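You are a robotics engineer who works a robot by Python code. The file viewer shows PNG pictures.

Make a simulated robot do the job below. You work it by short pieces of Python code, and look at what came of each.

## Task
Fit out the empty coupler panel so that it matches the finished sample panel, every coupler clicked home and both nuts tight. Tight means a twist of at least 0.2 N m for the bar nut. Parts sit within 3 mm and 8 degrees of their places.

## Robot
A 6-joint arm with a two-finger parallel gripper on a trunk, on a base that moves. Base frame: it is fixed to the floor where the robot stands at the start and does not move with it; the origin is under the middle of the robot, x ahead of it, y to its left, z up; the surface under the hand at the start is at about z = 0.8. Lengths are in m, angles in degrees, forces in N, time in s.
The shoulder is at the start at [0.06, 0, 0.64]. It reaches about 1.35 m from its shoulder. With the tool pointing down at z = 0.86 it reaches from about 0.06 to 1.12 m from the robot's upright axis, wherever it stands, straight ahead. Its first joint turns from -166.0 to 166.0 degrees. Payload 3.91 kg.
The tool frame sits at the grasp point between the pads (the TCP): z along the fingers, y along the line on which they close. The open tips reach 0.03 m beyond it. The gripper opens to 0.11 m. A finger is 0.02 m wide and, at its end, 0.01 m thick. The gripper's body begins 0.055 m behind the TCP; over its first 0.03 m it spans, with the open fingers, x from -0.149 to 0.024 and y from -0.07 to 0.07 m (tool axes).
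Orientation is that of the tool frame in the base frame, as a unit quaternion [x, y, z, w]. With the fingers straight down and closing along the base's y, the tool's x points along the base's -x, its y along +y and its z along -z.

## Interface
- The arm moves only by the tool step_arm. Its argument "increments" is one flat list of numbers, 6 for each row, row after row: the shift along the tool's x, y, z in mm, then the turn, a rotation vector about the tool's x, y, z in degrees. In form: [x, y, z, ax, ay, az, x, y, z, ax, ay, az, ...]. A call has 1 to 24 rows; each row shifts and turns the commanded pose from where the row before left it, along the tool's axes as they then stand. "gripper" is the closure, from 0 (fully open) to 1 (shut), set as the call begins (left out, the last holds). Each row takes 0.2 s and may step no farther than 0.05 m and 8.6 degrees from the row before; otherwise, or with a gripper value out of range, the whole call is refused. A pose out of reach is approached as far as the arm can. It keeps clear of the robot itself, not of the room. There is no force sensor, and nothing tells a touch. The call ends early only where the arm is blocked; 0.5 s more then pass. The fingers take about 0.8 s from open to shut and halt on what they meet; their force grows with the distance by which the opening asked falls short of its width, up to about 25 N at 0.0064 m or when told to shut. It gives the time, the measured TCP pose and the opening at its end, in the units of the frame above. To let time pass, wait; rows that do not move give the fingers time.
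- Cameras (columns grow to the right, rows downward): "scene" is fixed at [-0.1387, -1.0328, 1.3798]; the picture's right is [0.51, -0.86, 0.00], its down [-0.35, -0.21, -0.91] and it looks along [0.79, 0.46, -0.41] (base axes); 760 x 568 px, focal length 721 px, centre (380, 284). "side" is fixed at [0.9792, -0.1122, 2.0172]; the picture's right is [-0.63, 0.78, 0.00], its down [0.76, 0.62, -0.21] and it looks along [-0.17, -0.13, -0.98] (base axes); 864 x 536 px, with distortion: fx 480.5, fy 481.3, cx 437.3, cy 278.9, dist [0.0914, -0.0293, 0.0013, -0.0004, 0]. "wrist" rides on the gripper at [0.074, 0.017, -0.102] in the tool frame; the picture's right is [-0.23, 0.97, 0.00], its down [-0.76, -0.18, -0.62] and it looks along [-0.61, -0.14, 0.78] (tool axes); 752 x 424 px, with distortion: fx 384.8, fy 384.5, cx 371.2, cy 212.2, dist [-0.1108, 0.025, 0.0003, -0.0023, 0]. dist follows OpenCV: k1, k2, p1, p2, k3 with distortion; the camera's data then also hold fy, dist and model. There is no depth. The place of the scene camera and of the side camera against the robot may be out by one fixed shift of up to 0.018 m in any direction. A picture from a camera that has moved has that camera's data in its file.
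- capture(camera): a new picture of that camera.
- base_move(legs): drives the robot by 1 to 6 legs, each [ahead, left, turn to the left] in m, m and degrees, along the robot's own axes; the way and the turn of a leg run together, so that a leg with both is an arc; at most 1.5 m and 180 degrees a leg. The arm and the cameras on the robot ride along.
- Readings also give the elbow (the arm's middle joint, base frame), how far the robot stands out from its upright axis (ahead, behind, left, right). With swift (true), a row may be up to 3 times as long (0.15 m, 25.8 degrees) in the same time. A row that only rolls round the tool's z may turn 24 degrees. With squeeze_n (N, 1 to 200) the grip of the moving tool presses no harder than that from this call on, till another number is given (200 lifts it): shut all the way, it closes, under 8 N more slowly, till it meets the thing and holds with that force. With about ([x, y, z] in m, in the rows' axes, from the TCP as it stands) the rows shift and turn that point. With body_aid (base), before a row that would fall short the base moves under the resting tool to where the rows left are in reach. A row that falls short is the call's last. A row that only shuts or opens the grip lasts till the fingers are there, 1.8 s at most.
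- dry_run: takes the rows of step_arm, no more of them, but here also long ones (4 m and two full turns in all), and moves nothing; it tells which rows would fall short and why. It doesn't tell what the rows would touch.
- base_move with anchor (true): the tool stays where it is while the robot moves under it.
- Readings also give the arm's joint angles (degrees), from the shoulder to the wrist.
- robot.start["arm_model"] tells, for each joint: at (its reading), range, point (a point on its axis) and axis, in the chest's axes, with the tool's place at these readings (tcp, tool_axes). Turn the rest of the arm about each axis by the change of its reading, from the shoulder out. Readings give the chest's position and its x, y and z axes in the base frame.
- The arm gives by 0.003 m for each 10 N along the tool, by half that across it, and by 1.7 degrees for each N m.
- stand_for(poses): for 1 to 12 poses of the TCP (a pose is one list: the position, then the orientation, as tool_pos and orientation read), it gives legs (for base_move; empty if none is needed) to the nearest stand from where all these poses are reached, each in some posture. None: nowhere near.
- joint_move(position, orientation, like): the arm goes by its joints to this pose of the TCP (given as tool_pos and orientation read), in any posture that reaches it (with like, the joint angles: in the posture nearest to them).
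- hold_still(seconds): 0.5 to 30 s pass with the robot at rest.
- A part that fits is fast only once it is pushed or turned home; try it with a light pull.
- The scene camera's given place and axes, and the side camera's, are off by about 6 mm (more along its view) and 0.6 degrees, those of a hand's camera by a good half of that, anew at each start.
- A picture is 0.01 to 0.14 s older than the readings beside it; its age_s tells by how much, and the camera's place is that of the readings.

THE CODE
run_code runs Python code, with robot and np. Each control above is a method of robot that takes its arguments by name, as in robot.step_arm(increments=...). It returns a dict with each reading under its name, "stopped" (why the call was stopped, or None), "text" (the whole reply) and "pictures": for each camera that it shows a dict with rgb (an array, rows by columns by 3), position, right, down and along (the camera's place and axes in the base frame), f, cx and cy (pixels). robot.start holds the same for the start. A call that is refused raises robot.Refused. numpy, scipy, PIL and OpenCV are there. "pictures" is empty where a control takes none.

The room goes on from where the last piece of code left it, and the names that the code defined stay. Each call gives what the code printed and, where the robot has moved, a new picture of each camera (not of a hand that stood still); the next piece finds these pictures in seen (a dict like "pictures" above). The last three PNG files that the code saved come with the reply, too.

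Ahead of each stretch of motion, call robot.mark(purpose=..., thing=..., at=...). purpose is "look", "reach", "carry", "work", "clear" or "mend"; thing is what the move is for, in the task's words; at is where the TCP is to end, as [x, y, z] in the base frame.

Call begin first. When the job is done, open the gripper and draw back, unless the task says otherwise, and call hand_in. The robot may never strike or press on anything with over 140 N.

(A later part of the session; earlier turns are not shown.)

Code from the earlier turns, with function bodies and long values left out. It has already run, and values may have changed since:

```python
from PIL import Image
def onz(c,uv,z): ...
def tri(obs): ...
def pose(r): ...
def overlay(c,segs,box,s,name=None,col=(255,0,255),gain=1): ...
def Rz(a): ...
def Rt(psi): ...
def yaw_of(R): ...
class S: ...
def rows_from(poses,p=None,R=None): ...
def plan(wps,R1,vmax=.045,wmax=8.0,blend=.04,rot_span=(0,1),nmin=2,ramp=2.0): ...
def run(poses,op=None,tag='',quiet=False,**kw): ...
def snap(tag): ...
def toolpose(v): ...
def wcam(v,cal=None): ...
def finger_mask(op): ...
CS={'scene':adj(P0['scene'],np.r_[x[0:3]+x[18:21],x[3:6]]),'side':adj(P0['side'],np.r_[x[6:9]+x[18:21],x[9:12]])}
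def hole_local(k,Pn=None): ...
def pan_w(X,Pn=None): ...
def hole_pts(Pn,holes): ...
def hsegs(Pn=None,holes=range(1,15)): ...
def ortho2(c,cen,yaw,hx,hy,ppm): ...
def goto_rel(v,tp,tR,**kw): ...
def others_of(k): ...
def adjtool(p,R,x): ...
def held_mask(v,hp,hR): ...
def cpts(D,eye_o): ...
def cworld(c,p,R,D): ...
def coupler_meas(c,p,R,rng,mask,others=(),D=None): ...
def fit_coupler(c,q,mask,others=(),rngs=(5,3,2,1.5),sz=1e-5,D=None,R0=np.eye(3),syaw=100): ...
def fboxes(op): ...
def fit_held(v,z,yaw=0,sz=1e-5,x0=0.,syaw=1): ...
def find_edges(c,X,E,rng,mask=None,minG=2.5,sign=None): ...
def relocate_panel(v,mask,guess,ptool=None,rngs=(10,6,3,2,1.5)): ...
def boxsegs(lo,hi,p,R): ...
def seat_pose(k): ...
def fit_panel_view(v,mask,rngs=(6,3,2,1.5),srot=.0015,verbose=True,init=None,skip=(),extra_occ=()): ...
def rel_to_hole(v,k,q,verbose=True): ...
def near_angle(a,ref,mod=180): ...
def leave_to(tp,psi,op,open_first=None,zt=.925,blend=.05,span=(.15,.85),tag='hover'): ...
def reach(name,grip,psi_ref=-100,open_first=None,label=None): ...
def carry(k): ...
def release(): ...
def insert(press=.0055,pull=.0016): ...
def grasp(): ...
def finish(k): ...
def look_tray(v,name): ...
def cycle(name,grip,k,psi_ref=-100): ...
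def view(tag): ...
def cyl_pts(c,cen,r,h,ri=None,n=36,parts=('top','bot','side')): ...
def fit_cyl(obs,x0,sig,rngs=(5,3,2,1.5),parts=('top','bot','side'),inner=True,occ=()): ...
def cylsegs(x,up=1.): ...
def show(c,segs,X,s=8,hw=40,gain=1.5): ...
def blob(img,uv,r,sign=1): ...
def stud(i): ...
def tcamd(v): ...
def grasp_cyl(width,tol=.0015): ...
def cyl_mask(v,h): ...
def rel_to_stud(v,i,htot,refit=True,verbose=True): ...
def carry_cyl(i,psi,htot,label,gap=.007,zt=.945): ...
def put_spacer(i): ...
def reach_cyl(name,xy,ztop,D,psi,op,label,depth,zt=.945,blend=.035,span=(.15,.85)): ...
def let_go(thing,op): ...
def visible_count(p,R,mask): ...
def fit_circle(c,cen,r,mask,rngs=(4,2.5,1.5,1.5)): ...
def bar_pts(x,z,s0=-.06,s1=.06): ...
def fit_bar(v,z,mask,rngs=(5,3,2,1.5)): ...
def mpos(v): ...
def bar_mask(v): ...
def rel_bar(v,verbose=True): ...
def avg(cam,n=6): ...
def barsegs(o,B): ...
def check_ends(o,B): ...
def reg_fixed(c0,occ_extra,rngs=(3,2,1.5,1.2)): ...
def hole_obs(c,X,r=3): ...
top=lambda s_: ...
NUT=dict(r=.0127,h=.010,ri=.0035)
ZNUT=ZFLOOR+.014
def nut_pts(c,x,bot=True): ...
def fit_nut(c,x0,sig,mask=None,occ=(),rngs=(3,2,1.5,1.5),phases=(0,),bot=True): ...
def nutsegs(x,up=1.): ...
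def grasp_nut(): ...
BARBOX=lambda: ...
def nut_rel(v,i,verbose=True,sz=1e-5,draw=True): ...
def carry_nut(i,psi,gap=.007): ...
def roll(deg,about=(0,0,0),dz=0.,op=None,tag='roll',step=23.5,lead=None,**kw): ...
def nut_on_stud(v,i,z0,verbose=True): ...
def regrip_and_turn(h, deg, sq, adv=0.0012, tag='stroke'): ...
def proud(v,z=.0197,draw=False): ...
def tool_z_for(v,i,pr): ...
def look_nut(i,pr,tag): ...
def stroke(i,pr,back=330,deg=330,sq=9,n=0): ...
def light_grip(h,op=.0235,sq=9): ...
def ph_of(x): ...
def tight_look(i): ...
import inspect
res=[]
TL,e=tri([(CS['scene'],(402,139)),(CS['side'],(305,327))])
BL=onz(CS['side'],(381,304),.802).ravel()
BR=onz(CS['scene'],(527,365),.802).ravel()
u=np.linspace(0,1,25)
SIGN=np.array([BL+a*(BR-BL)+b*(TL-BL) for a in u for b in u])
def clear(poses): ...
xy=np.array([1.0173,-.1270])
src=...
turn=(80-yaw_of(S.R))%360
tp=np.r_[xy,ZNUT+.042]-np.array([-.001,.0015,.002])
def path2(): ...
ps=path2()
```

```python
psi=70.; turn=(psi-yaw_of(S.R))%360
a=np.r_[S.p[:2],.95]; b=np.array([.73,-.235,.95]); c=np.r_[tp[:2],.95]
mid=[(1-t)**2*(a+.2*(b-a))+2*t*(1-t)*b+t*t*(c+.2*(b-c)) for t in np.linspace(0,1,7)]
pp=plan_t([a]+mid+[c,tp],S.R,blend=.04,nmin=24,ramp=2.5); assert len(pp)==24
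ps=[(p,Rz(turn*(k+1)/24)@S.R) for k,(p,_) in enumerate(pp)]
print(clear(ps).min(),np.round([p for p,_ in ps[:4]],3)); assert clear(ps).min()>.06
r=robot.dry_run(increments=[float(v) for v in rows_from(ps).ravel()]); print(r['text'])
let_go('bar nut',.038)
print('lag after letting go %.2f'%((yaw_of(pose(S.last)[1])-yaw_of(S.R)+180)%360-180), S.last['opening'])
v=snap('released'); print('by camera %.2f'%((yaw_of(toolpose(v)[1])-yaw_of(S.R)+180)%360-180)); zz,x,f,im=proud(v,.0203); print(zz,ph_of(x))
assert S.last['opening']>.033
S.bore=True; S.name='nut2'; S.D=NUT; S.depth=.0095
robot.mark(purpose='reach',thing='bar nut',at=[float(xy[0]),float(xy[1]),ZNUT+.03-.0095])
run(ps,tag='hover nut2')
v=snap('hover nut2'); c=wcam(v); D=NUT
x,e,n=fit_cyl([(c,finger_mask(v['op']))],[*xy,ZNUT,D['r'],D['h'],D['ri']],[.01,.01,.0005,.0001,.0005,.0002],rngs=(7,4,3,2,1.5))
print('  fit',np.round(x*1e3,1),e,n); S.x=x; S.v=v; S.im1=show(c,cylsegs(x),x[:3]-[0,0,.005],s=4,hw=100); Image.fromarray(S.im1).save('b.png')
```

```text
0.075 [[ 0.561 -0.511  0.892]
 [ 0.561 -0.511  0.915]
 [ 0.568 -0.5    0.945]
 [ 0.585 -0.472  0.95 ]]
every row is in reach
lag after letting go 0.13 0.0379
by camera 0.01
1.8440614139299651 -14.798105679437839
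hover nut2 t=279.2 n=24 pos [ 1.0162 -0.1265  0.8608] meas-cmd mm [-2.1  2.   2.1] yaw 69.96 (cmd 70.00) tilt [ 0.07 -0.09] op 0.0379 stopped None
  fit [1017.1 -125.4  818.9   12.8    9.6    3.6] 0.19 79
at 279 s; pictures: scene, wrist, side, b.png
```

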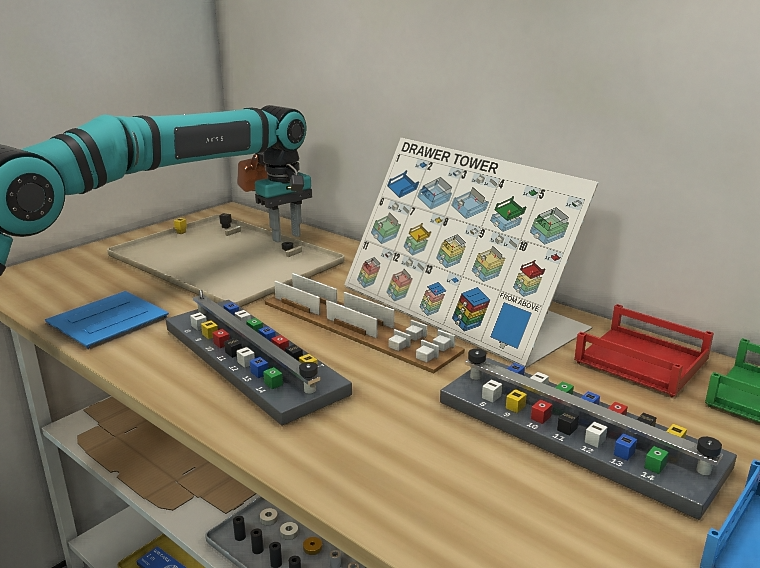

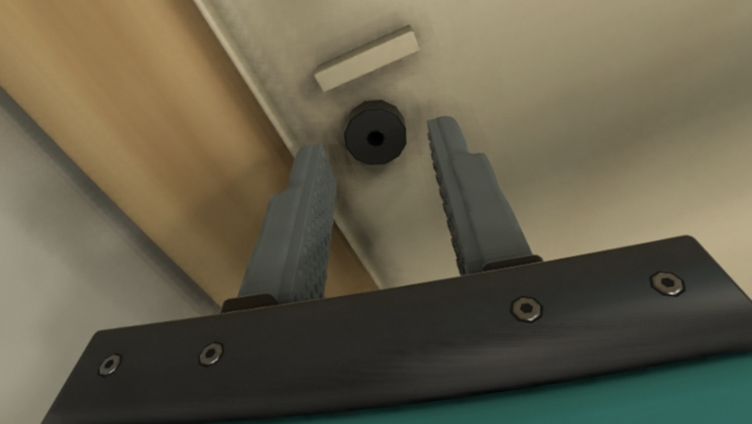

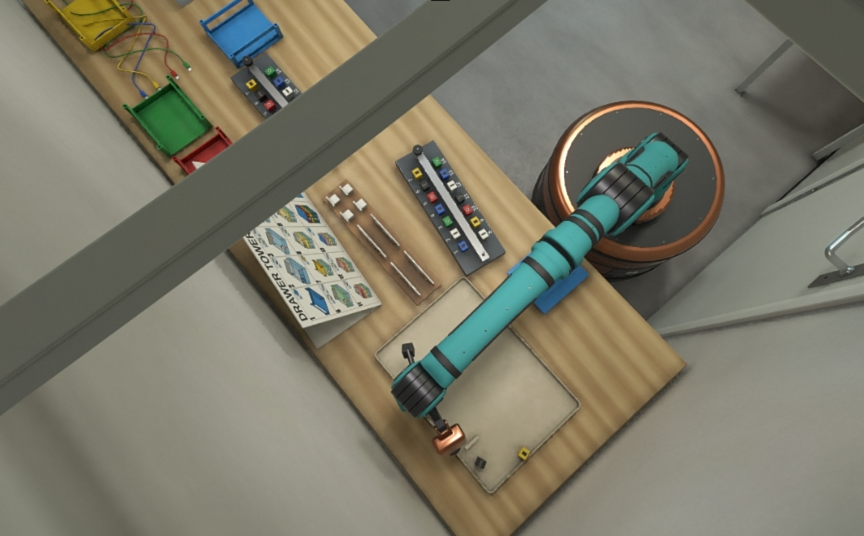

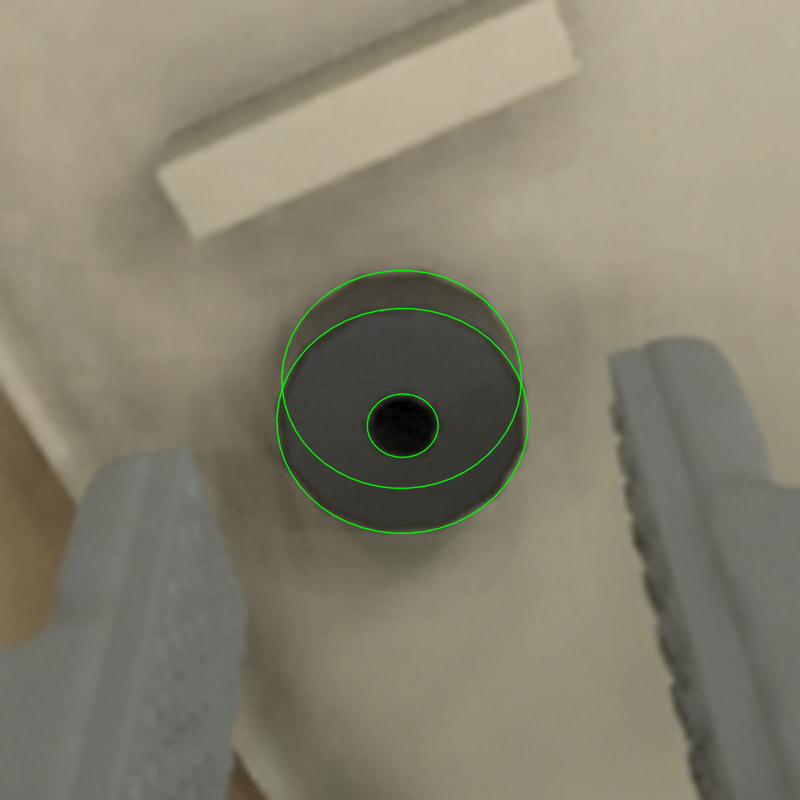

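```python
c=wcam(S.v)
rim=onz(c,[(205,10),(250,83),(285,140),(345,228),(380,280)],.813); print(rim-np.r_[S.x[:2],0])
st=onz(c,[(314,74),(324,92),(420,50),(414,30)],.8145); print(st-np.r_[S.x[:2],0])
x,e,n=fit_nut(c,np.r_[S.x[:3],.013,.010,.0035,0],[.01,.01,.0004,.0005,.0005,.0003,30],finger_mask(S.v['op']),phases=(0,10,20)); print(np.round(x[:6]*1e3,2),x[6],e,n, near_angle(x[6],74,30))
psi=near_angle(x[6],74,30); R=Rt(psi); tp_=np.r_[x[:2],x[2]+.03-.0095]
segs=[]
for s in(1,-1):
    q=np.array([[-.01,s*.019,.03],[.01,s*.019,.03],[.01,s*.029,.03],[-.01,s*.029,.03],[-.01,s*.019,.03]]); q[:,2]=.026; segs.append(q@R.T+tp_); print(np.round((segs[-1]-np.r_[x[:2],0])*1e3,1))
Image.fromarray(overlay(c,segs+nutsegs(x),(250,10,490,230),4,col=(0,255,0),gain=1.3)).save('a.png')
```

```text
[[ 0.0238 -0.0741  0.813 ]
 [ 0.0292 -0.0449  0.813 ]
 [ 0.0342 -0.0179  0.813 ]
 [ 0.0419  0.0367  0.813 ]
 [ 0.0482  0.0797  0.813 ]]
[[ 0.0057 -0.0338  0.8145]
 [ 0.0069 -0.026   0.8145]
 [-0.0325 -0.0196  0.8145]
 [-0.0342 -0.0269  0.8145]]
[1017.11 -125.45  818.86   13.18    9.27    3.62] 1.4326516782365983 0.187 83 61.432651678236596
[[-11.9  17.9 813.4]
 [-21.5   0.3 813.4]
 [-30.3   5.1 813.4]
 [-20.7  22.7 813.4]
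 [-11.9  17.9 813.4]]
[[ 21.5  -0.3 813.4]
 [ 11.9 -17.9 813.4]
 [ 20.7 -22.7 813.4]
 [ 30.3  -5.1 813.4]
 [ 21.5  -0.3 813.4]]
at 279 s; pictures: a.png
```

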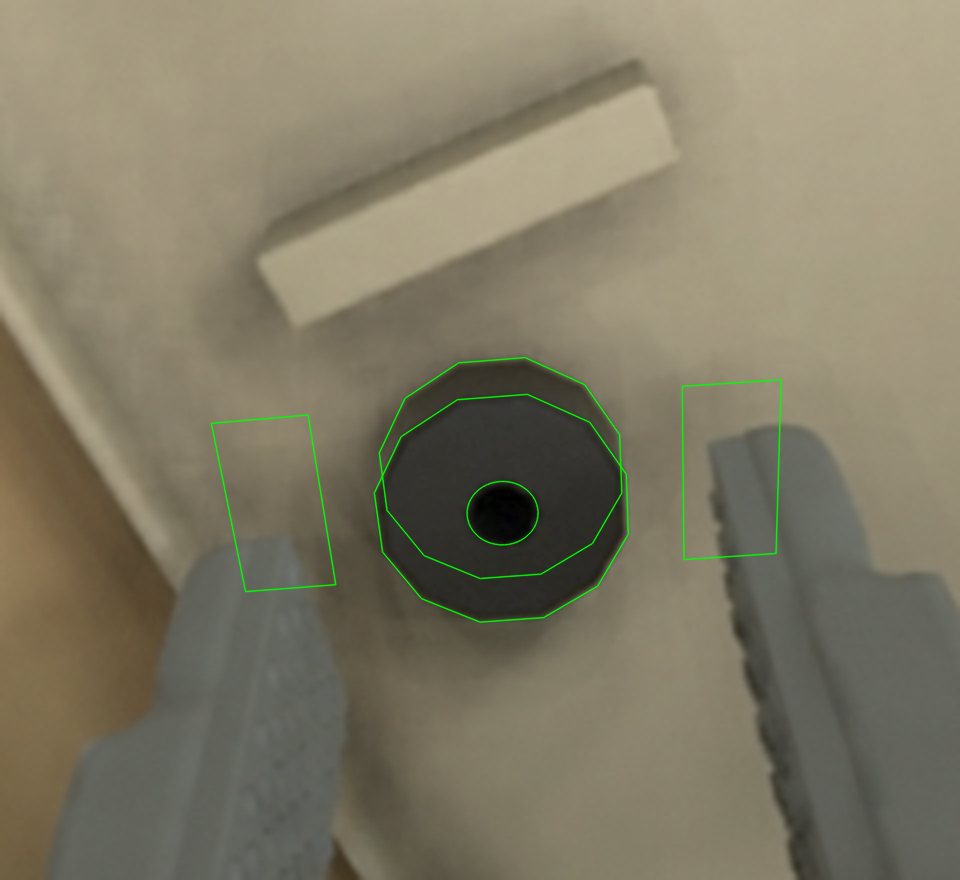

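```python
exec(inspect.getsource(grasp_nut).replace("def grasp_nut():","def grasp_nut2(ref):").replace("yaw_of(S.R)+4","ref"))
grasp_nut2(91)
print(S.hn,S.last['joint angles'])
```

```text
nut [1017.11 -125.45  818.86   13.18    9.27    3.62] 1.4326516782365983 0.187 83
down t=280.8 n=6 pos [ 1.0173 -0.1275  0.8397] meas-cmd mm [-2.1  1.9  2.8] yaw 91.46 (cmd 91.35) tilt [0.16 0.  ] op 0.0379 stopped None
  in open fingers [-0.57  0.08 20.85 13.1   8.95  3.59] phase 0.4 0.229 88 z by reading 20.8
  opening 0.0239
[-0.0006  0.      0.0209  0.0131  0.0089  0.0036  0.    ] [7.7, 39.3, 0.0, 57.4, 0.2, 83.1, -98.9]
at 281 s; pictures: scene, wrist, side, b.png
```

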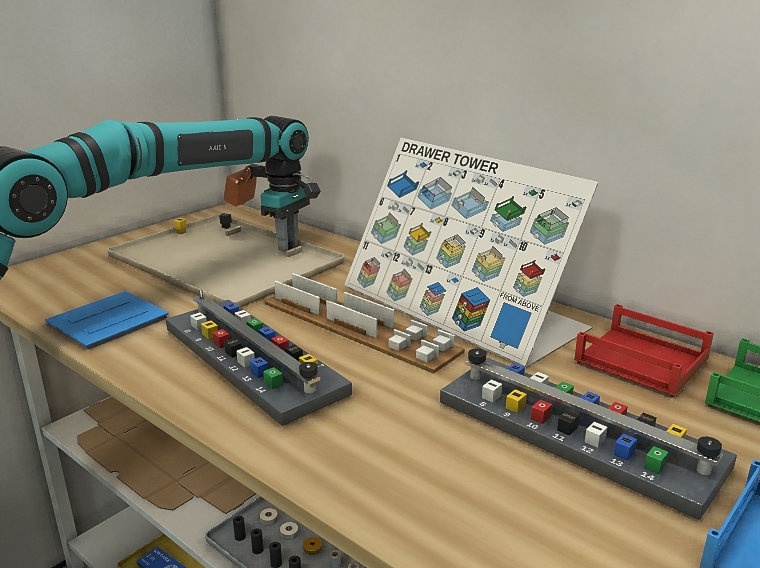

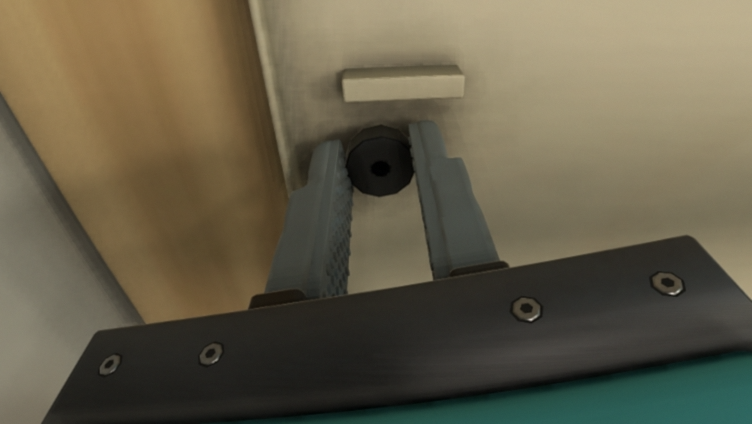

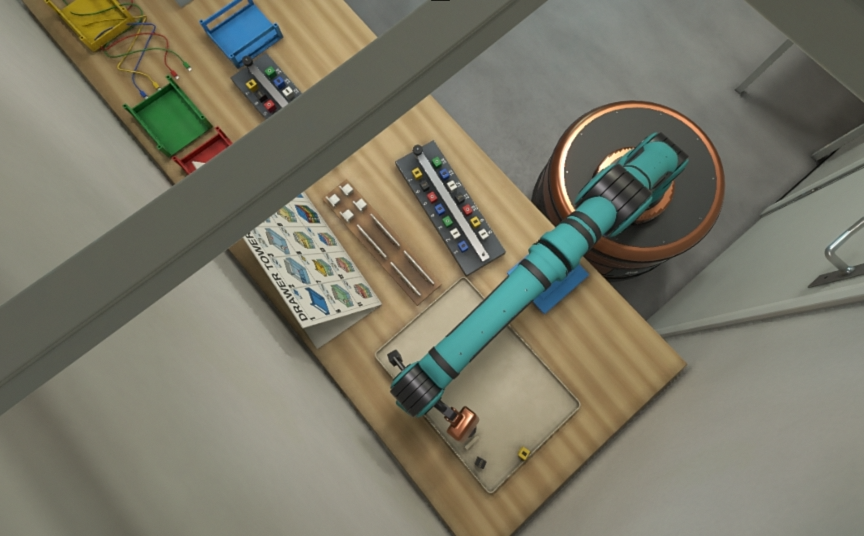

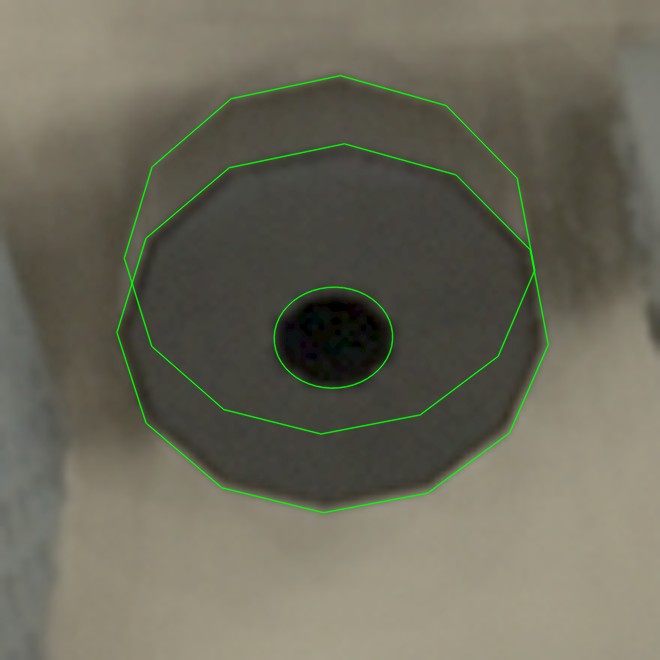

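```python
carry_nut(1,143)
print(S.last['text'])
```

```text
hover stud1 t=284.4 n=13 pos [ 0.67   -0.2103  0.9075] meas-cmd mm [-1.9  0.8  1.8] yaw 142.91 (cmd 143.00) tilt [-0.11  0.04] op 0.0239 stopped None
  held [-0.51  0.09 20.85 13.14  9.03  3.67] phase -0.3 0.188 70
  panel fit d [-0.4 -1.5 -0.9 -0.3 -0.7  0.4] med 0.12 holes 0 couplers 209
  bottom-stud tip mm [-0.32  0.87  7.15] tilt [ 0.16 -0.2 ] tool-cmd [-3.04  0.28  0.95]
t: 284.4
tool_pos: [0.67, -0.2103, 0.9075]
orientation: [0.948, -0.318, 0.0, 0.001]
opening: 0.0239
joint angles: [19.0, 5.5, 0.0, 100.9, 0.1, 73.3, -161.9]
elbow: [0.1578, -0.0337, 1.2261]
joints allow a turn about the tool's z of: [330.0, -10.0]
robot x, y, heading: [0.003, -0.0008, 0.1]
stands out: [0.742, 0.305, 0.305, 0.305]
chest position: [0.063, -0.0006, 0.6388]
chest axes: [[1.0, 0.0, -0.0034], [0.0, 1.0, 0.0008], [0.0034, -0.0008, 1.0]]
at 284 s; pictures: scene, wrist, side, a.png
```

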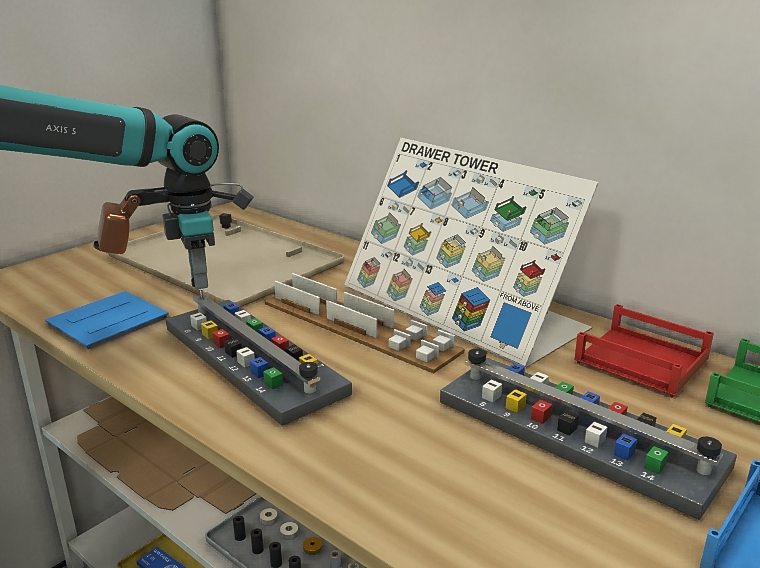

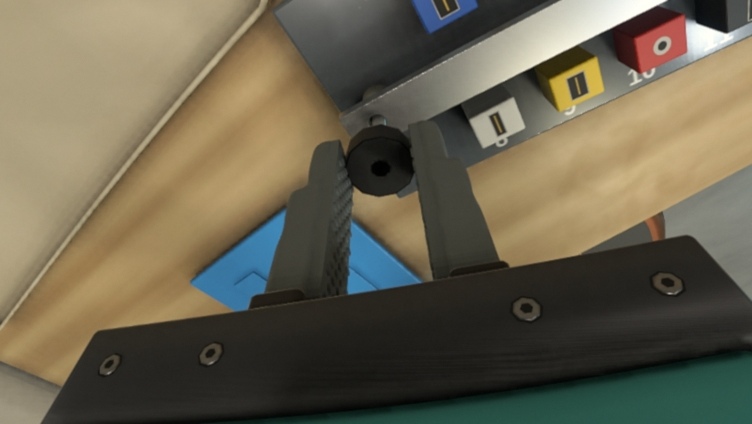

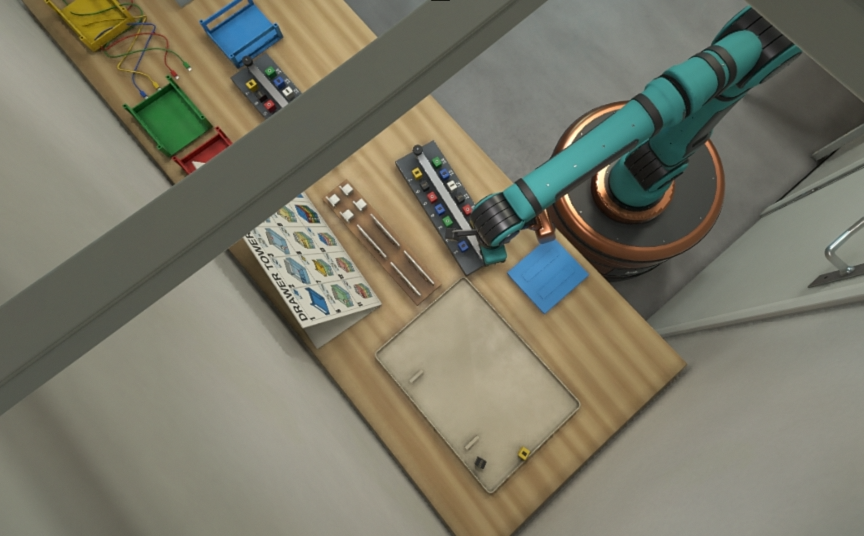

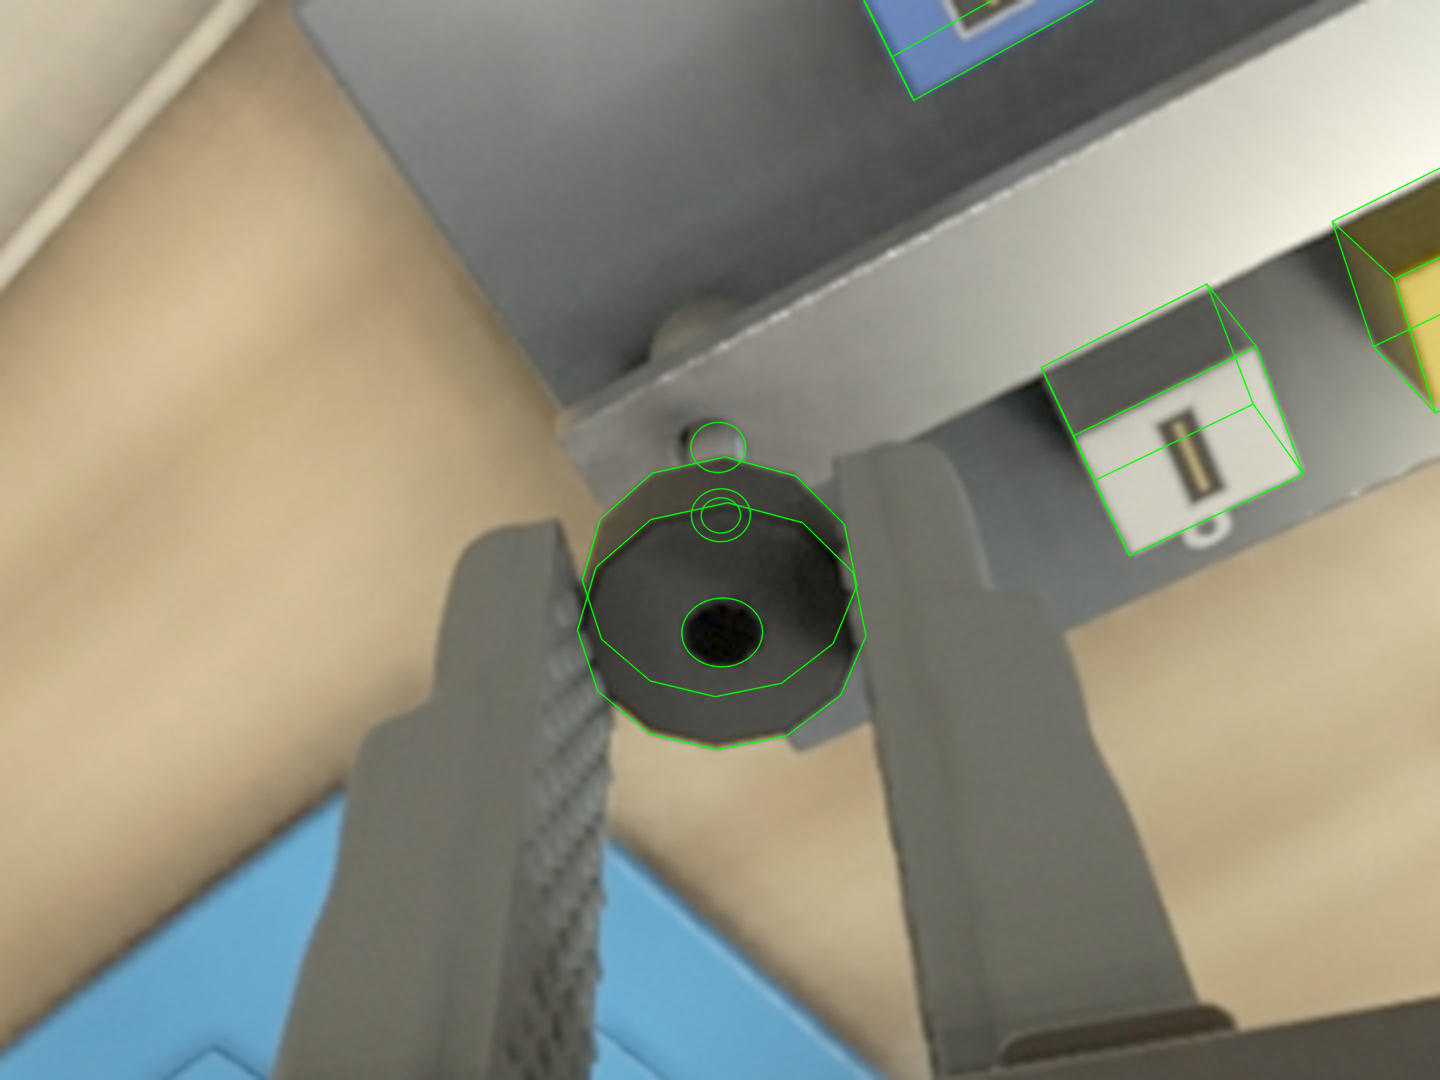

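```python
d,p,R,h=S.rel
S.base=S.p-(d-.5*((p-S.v['cp'])-np.array([-.0026,-.0006,.0008])))
run(plan([S.base+[0,0,.003],S.base-[0,0,.005]],S.R,vmax=.004,blend=.002),tag='set nut')
v=snap('set nut'); S.rel=nut_rel(v,1); d=S.rel[0]
if d[2]<-.003 and abs(S.rel[3][0]-S.hn[0])<.0008:
    run(plan([S.base-[0,0,.0133]],S.R,vmax=.004),tag='set nut')
    v=snap('set nut'); S.v=v; S.rel=nut_rel(v,1)
```

```text
set nut t=285.6 n=5 pos [ 0.6705 -0.2098  0.8956] meas-cmd mm [-1.5  1.7  2. ] yaw 142.91 (cmd 143.00) tilt [-0.04 -0.11] op 0.0239 stopped None
  held [-0.51  0.11 20.85 13.15  8.59  3.67] phase 0.1 0.226 72
  panel fit d [-0.6  0.2 -0.7 -0.  -1.   2.7] med 0.13 holes 0 couplers 188
  bottom-stud tip mm [-0.23  0.83 -4.4 ] tilt [ 0.04 -0.2 ] tool-cmd [-3.04  0.76  1.47]
set nut t=286.5 n=4 pos [ 0.6694 -0.21    0.8878] meas-cmd mm [-2.6  1.5  2.5] yaw 142.91 (cmd 143.00) tilt [-0.11  0.04] op 0.024 stopped None
  held [-0.32  0.11 20.85 13.16  8.39  3.74] phase -1.4 0.202 70
  panel fit d [-0.5 -1.6 -1.2  0.4 -1.3  0.6] med 0.12 holes 0 couplers 188
  bottom-stud tip mm [  0.18   0.21 -11.53] tilt [ 0.03 -0.14] tool-cmd [-2.75  0.25  2.64]
at 287 s; pictures: scene, wrist, side, a.png
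```

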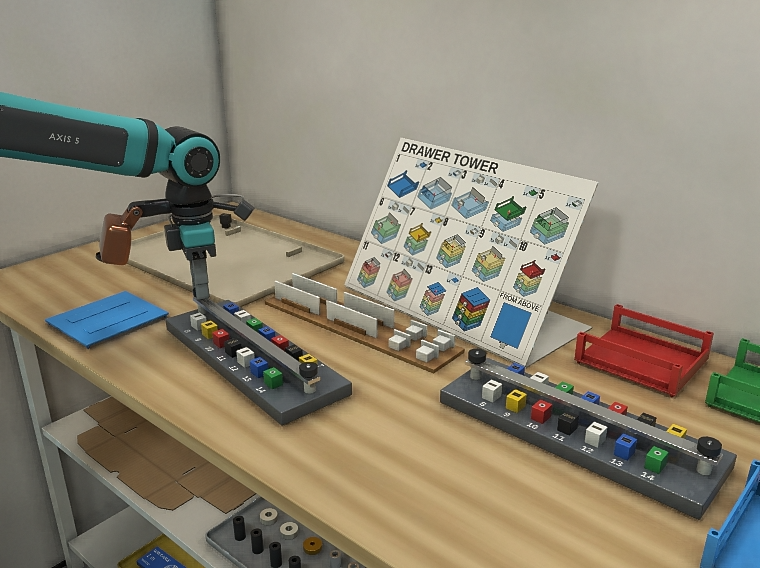

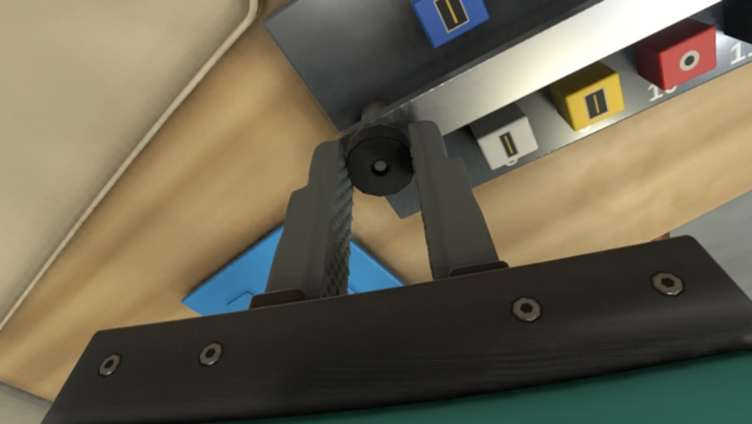

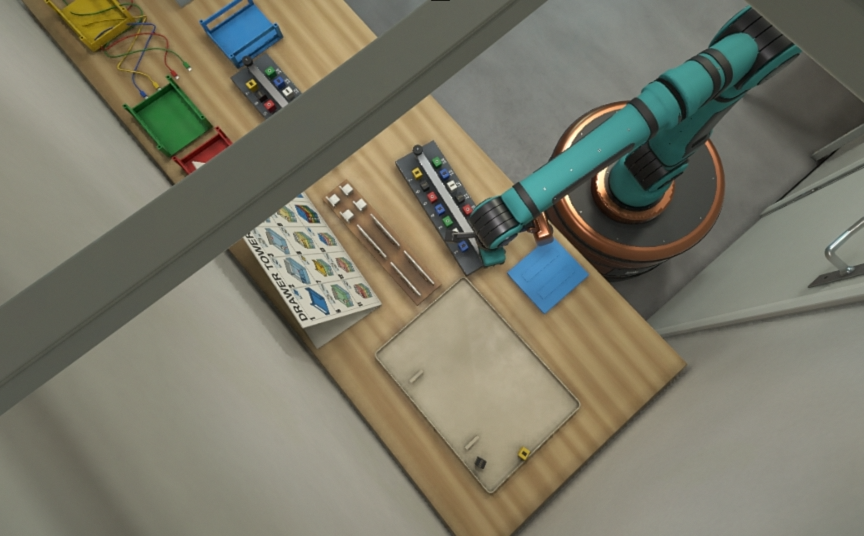

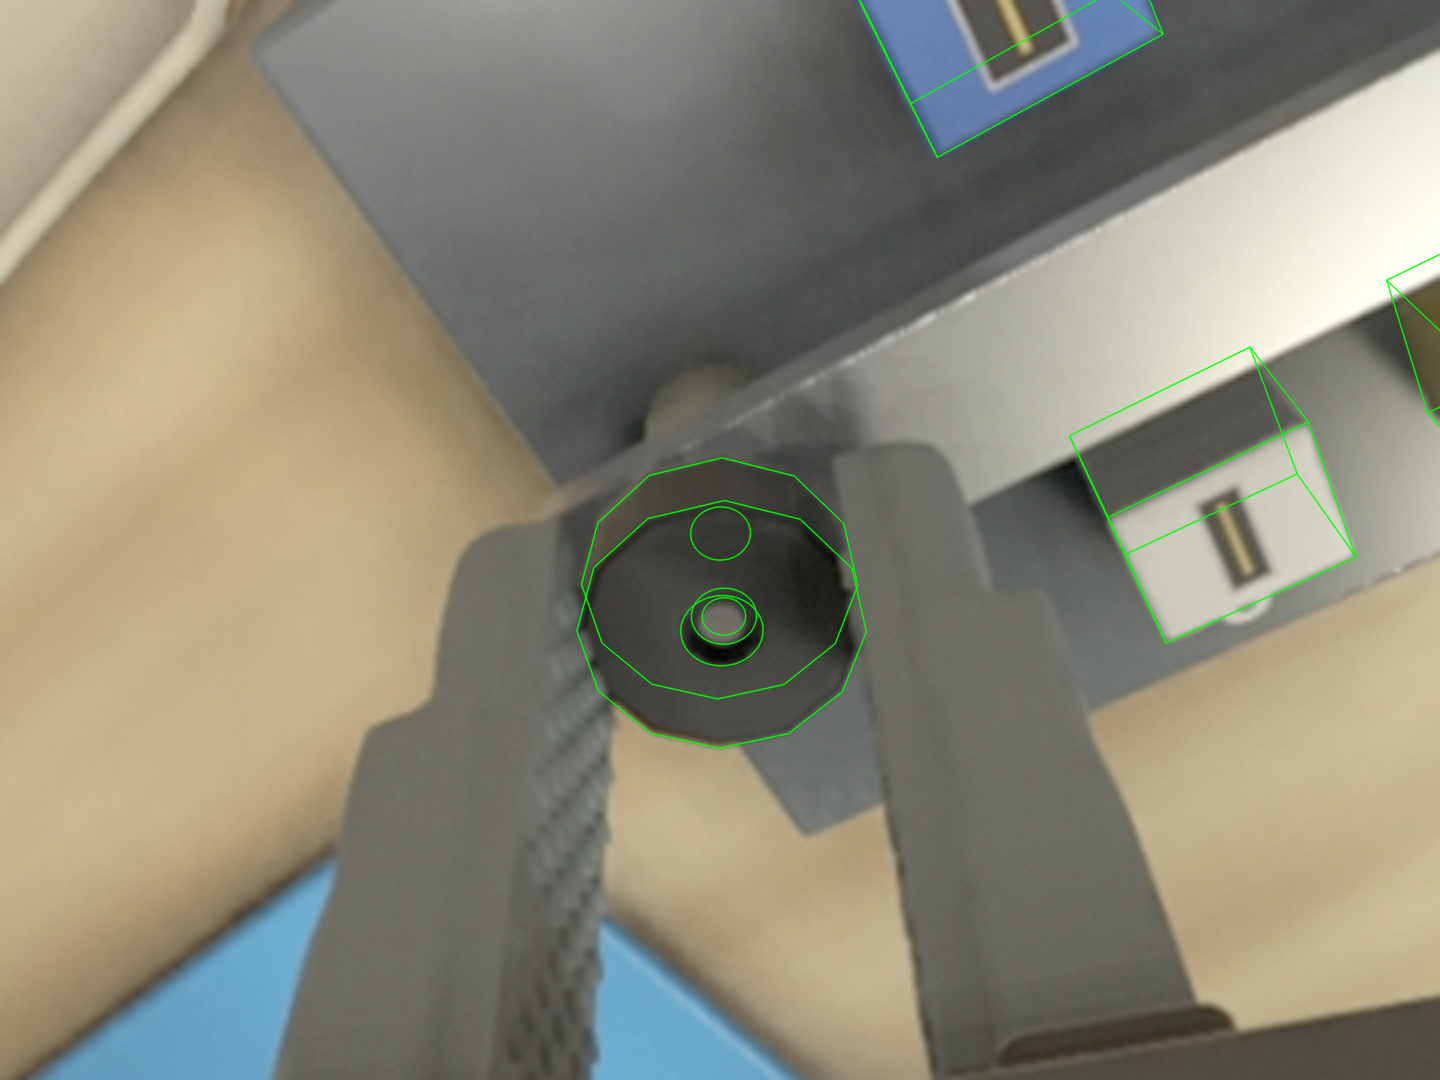

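```python
S.bore=False
robot.mark(purpose='work',thing='bar nut',at=[float(a) for a in S.p-[0,0,.004]])
h=S.rel[3]
roll(325,about=(h[0],h[1],0),tag='stroke 1')
hh,zz,x=look_nut(1,-.0009,'turned')
print(S.last['text'])
```

```text
stroke 1 t=290.0 meas-cmd [-2.   2.1  2.8] yaw lag 0.28 j6 162.7 op 0.0233 stopped None
  turned: proud -0.74 phase -5.3 nut xy [-0.84 -0.  ] by panel [-0.79  0.24 21.16] tool yaw vs cmd by panel 0.30 tool-cmd [-2.5   0.22  1.39]
t: 290.0
tool_pos: [0.67, -0.2092, 0.8881]
orientation: [1.0, -0.015, 0.003, 0.0]
opening: 0.0233
joint angles: [19.0, 5.9, 0.0, 102.6, 0.0, 70.9, 162.7]
elbow: [0.16, -0.0372, 1.2256]
joints allow a turn about the tool's z of: [10.0, -330.0]
robot x, y, heading: [0.003, -0.0008, 0.1]
stands out: [0.77, 0.305, 0.305, 0.305]
chest position: [0.0631, -0.0006, 0.6388]
chest axes: [[1.0, -0.0001, -0.0035], [0.0001, 1.0, 0.0007], [0.0035, -0.0007, 1.0]]
at 290 s; pictures: scene, wrist, side, t.png
```

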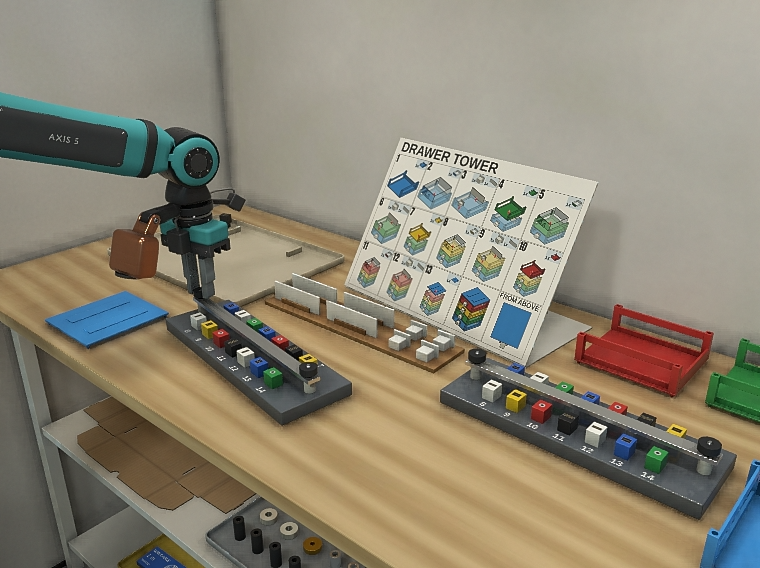

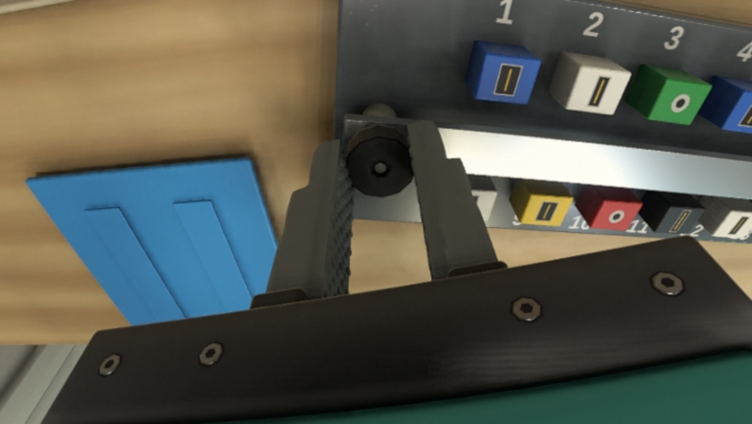

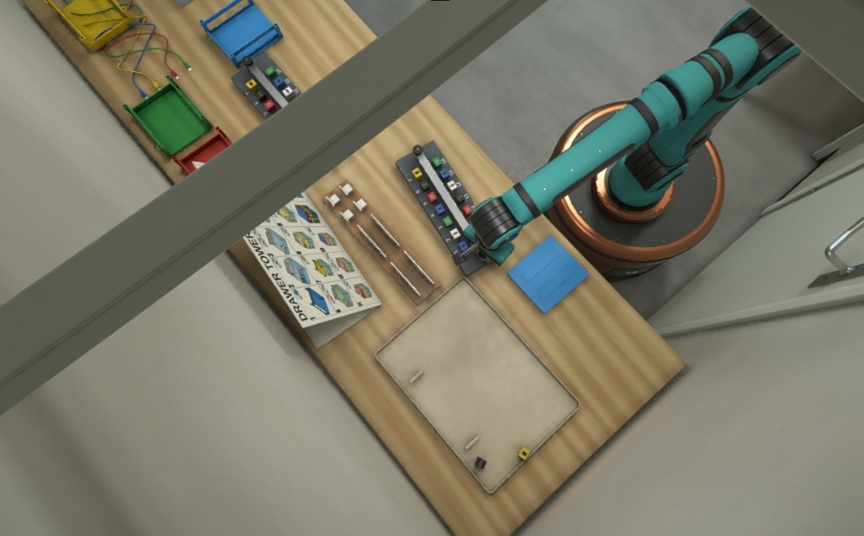

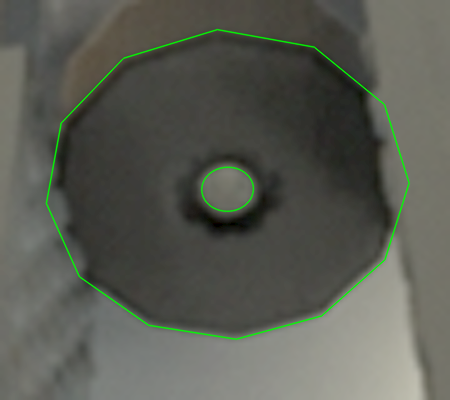

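```python
hh,zz,x=stroke(1,-.0008,n=2)
assert -.6<zz<1.0, zz
hh,zz,x=stroke(1,.0001,n=3)
```

```text
wind back t=294.2 meas-cmd [-2.1  1.2  1.7] yaw lag 0.20 j6 -167.3 op 0.0336 stopped None
  open: proud -0.37 phase -6.1 nut xy [-0.18  0.23] by panel [ 0.12  0.35 20.65] tool yaw vs cmd by panel 0.22 tool-cmd [-3.13  0.23  0.77]
closed t=295.8 0.0257
stroke 2 t=299.8 meas-cmd [-2.4  1.3  1.8] yaw lag -0.29 j6 163.0 op 0.0250 stopped None
  turned: proud 0.25 phase -11.1 nut xy [ 0.46 -0.05] by panel [ 0.58  0.18 20.52] tool yaw vs cmd by panel -0.18 tool-cmd [-3.57  0.35  0.49]
wind back t=304.1 meas-cmd [-2.   0.8  2.1] yaw lag 0.06 j6 -167.2 op 0.0329 stopped None
  open: proud 0.50 phase -11.5 nut xy [-0.33 -0.27] by panel [ 0.08 -0.09 21.21] tool yaw vs cmd by panel 0.17 tool-cmd [-3.1   0.09  1.18]
closed t=305.0 0.0257
stroke 3 t=308.8 meas-cmd [-2.3  2.   0.1] yaw lag 0.17 j6 162.9 op 0.0254 stopped None
  turned: proud -0.05 phase -11.2 nut xy [-0.01  0.01] by panel [ 0.09  0.23 19.67] tool yaw vs cmd by panel 0.12 tool-cmd [-3.05  0.22  0.05]
at 309 s; pictures: scene, wrist, side, o.png, t.png
```

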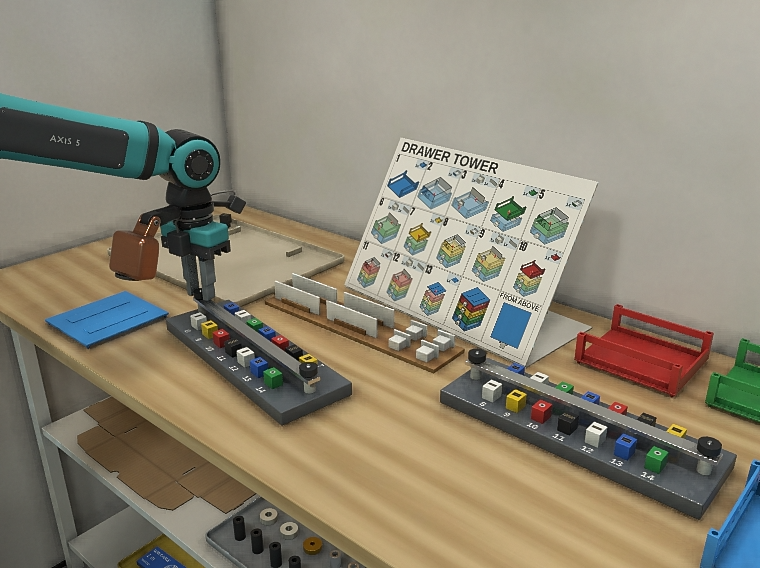

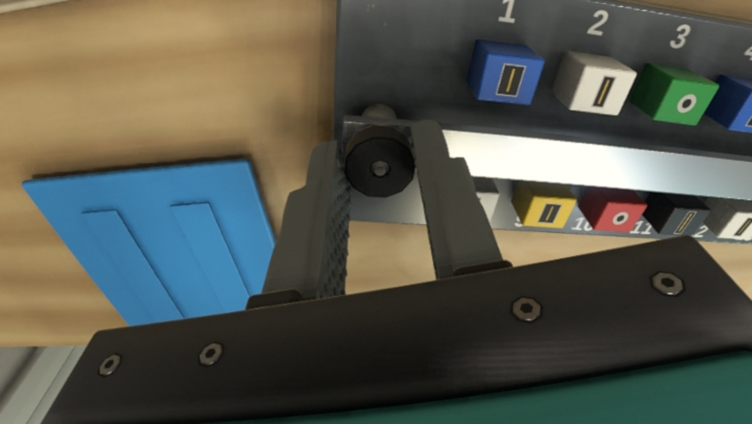

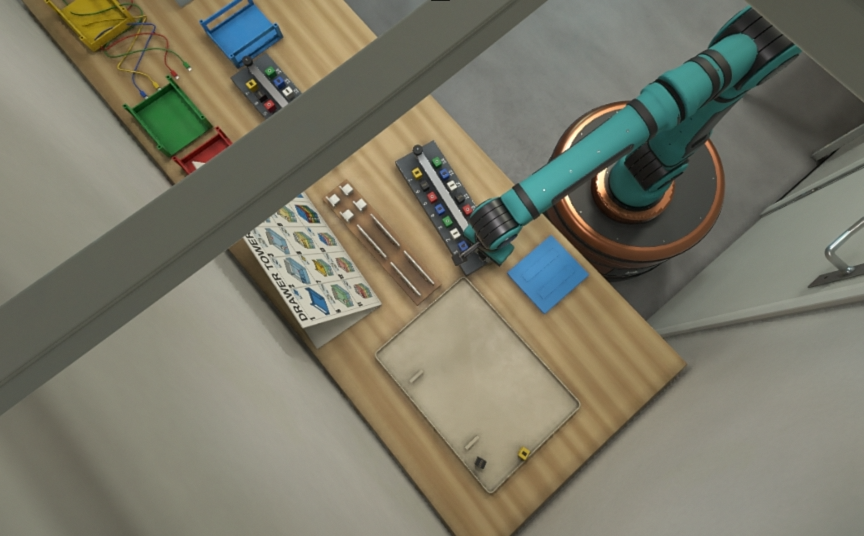

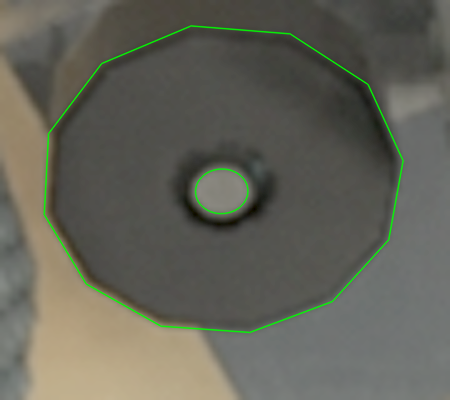

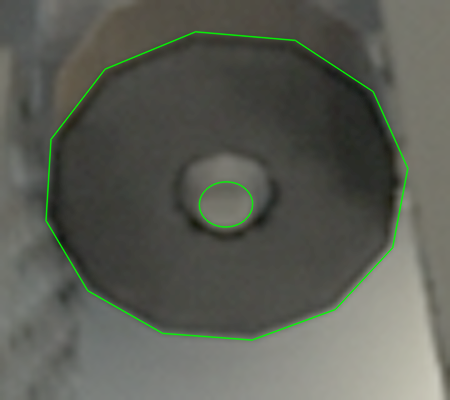

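```python
hh,zz,x=stroke(1,.001,n=4)
```

```text
wind back t=312.9 meas-cmd [-0.5  1.2  0.9] yaw lag 0.42 j6 -167.5 op 0.0338 stopped None
  open: proud 1.09 phase -11.7 nut xy [-0.51 -0.04] by panel [-0.06  0.17 20.79] tool yaw vs cmd by panel 0.50 tool-cmd [-2.82 -0.02  1.17]
closed t=314.4 0.0238
stroke 4 t=318.3 meas-cmd [-0.8  0.8  1.6] yaw lag -0.06 j6 162.9 op 0.0238 stopped None
  turned: proud -0.91 phase -9.4 nut xy [0.13 0.  ] by panel [ 0.26  0.25 20.02] tool yaw vs cmd by panel 0.02 tool-cmd [-3.05  0.14  0.39]
at 318 s; pictures: scene, wrist, side, o.png, t.png
```

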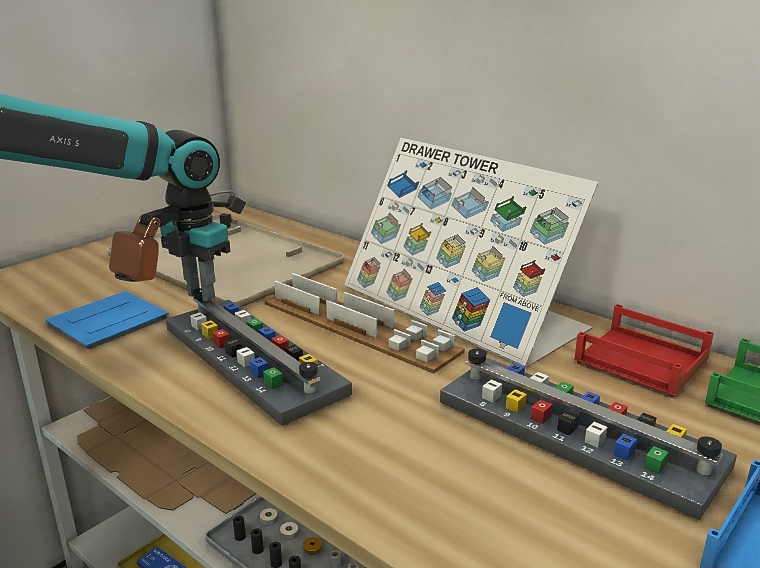

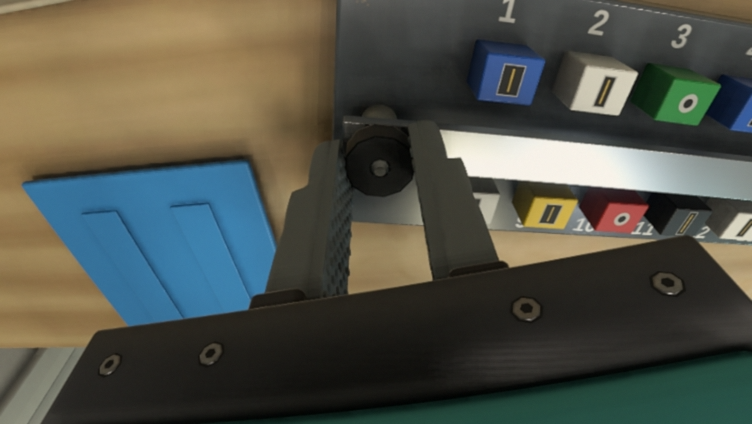

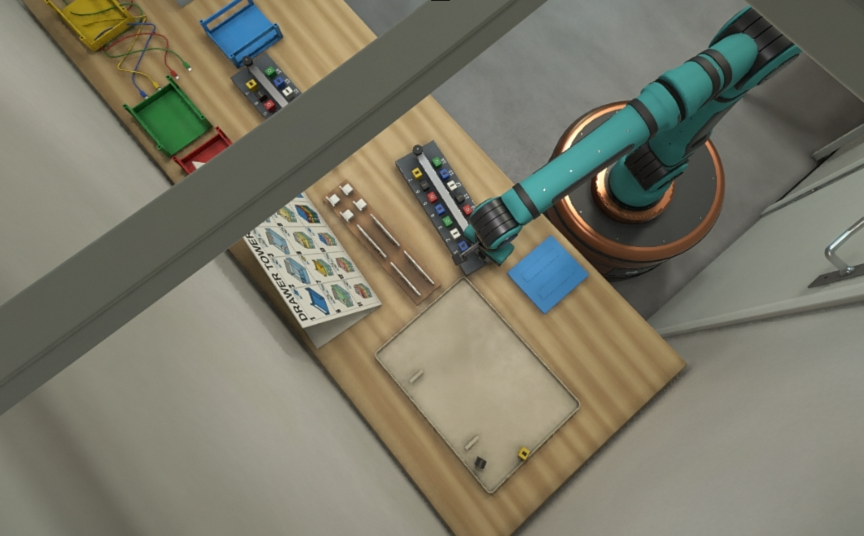

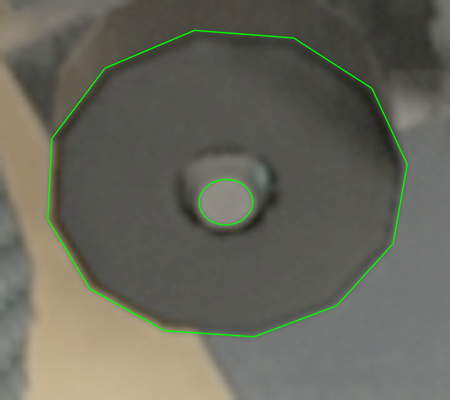

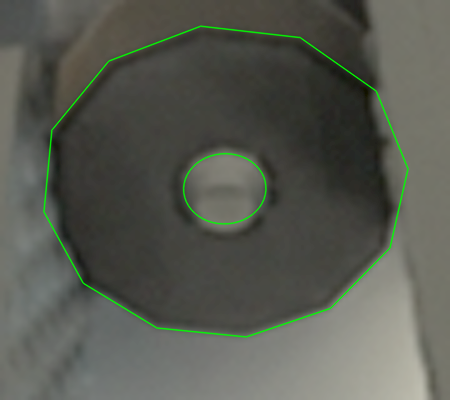

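```python
roll(-280,op=.033,tag='wind back')
h,zz,x=look_nut(1,.0019,'open'); ph0=ph_of(x)
h=np.r_[(h[:2]+x[:2])/2,h[2]+.0003]; assert np.linalg.norm(h[:2])<.003 and abs(h[2]-.0203)<.003
regrip_and_turn(h,170,9,tag='stroke 5'); S.turned=170
ph,l1,l2,ye=tight_look(1); print(ph0,ph)
```

```text
wind back t=321.9 meas-cmd [-2.   2.2  1.7] yaw lag 0.19 j6 -117.3 op 0.0328 stopped None
  open: proud -2.94 phase 1.4 nut xy [ 0.98 -0.64] by panel [ 1.66 -0.92 19.96] tool yaw vs cmd by panel 0.81 tool-cmd [-3.97  1.43  0.33]
closed t=322.9 0.0247
stroke 5 t=325.2 meas-cmd [-1.6  0.2  2. ] yaw lag 0.55 j6 52.2 op 0.0252 stopped None
  phase 10.1  lag: reading 0.55 camera 0.51 by panel 0.51  j6-cmd -0.60 op 0.0252 proud 1.71 [-2.8  0.1  0.6]
1.4392322769307881 10.050564941547869
at 325 s; pictures: scene, wrist, side, o.png, t.png
```

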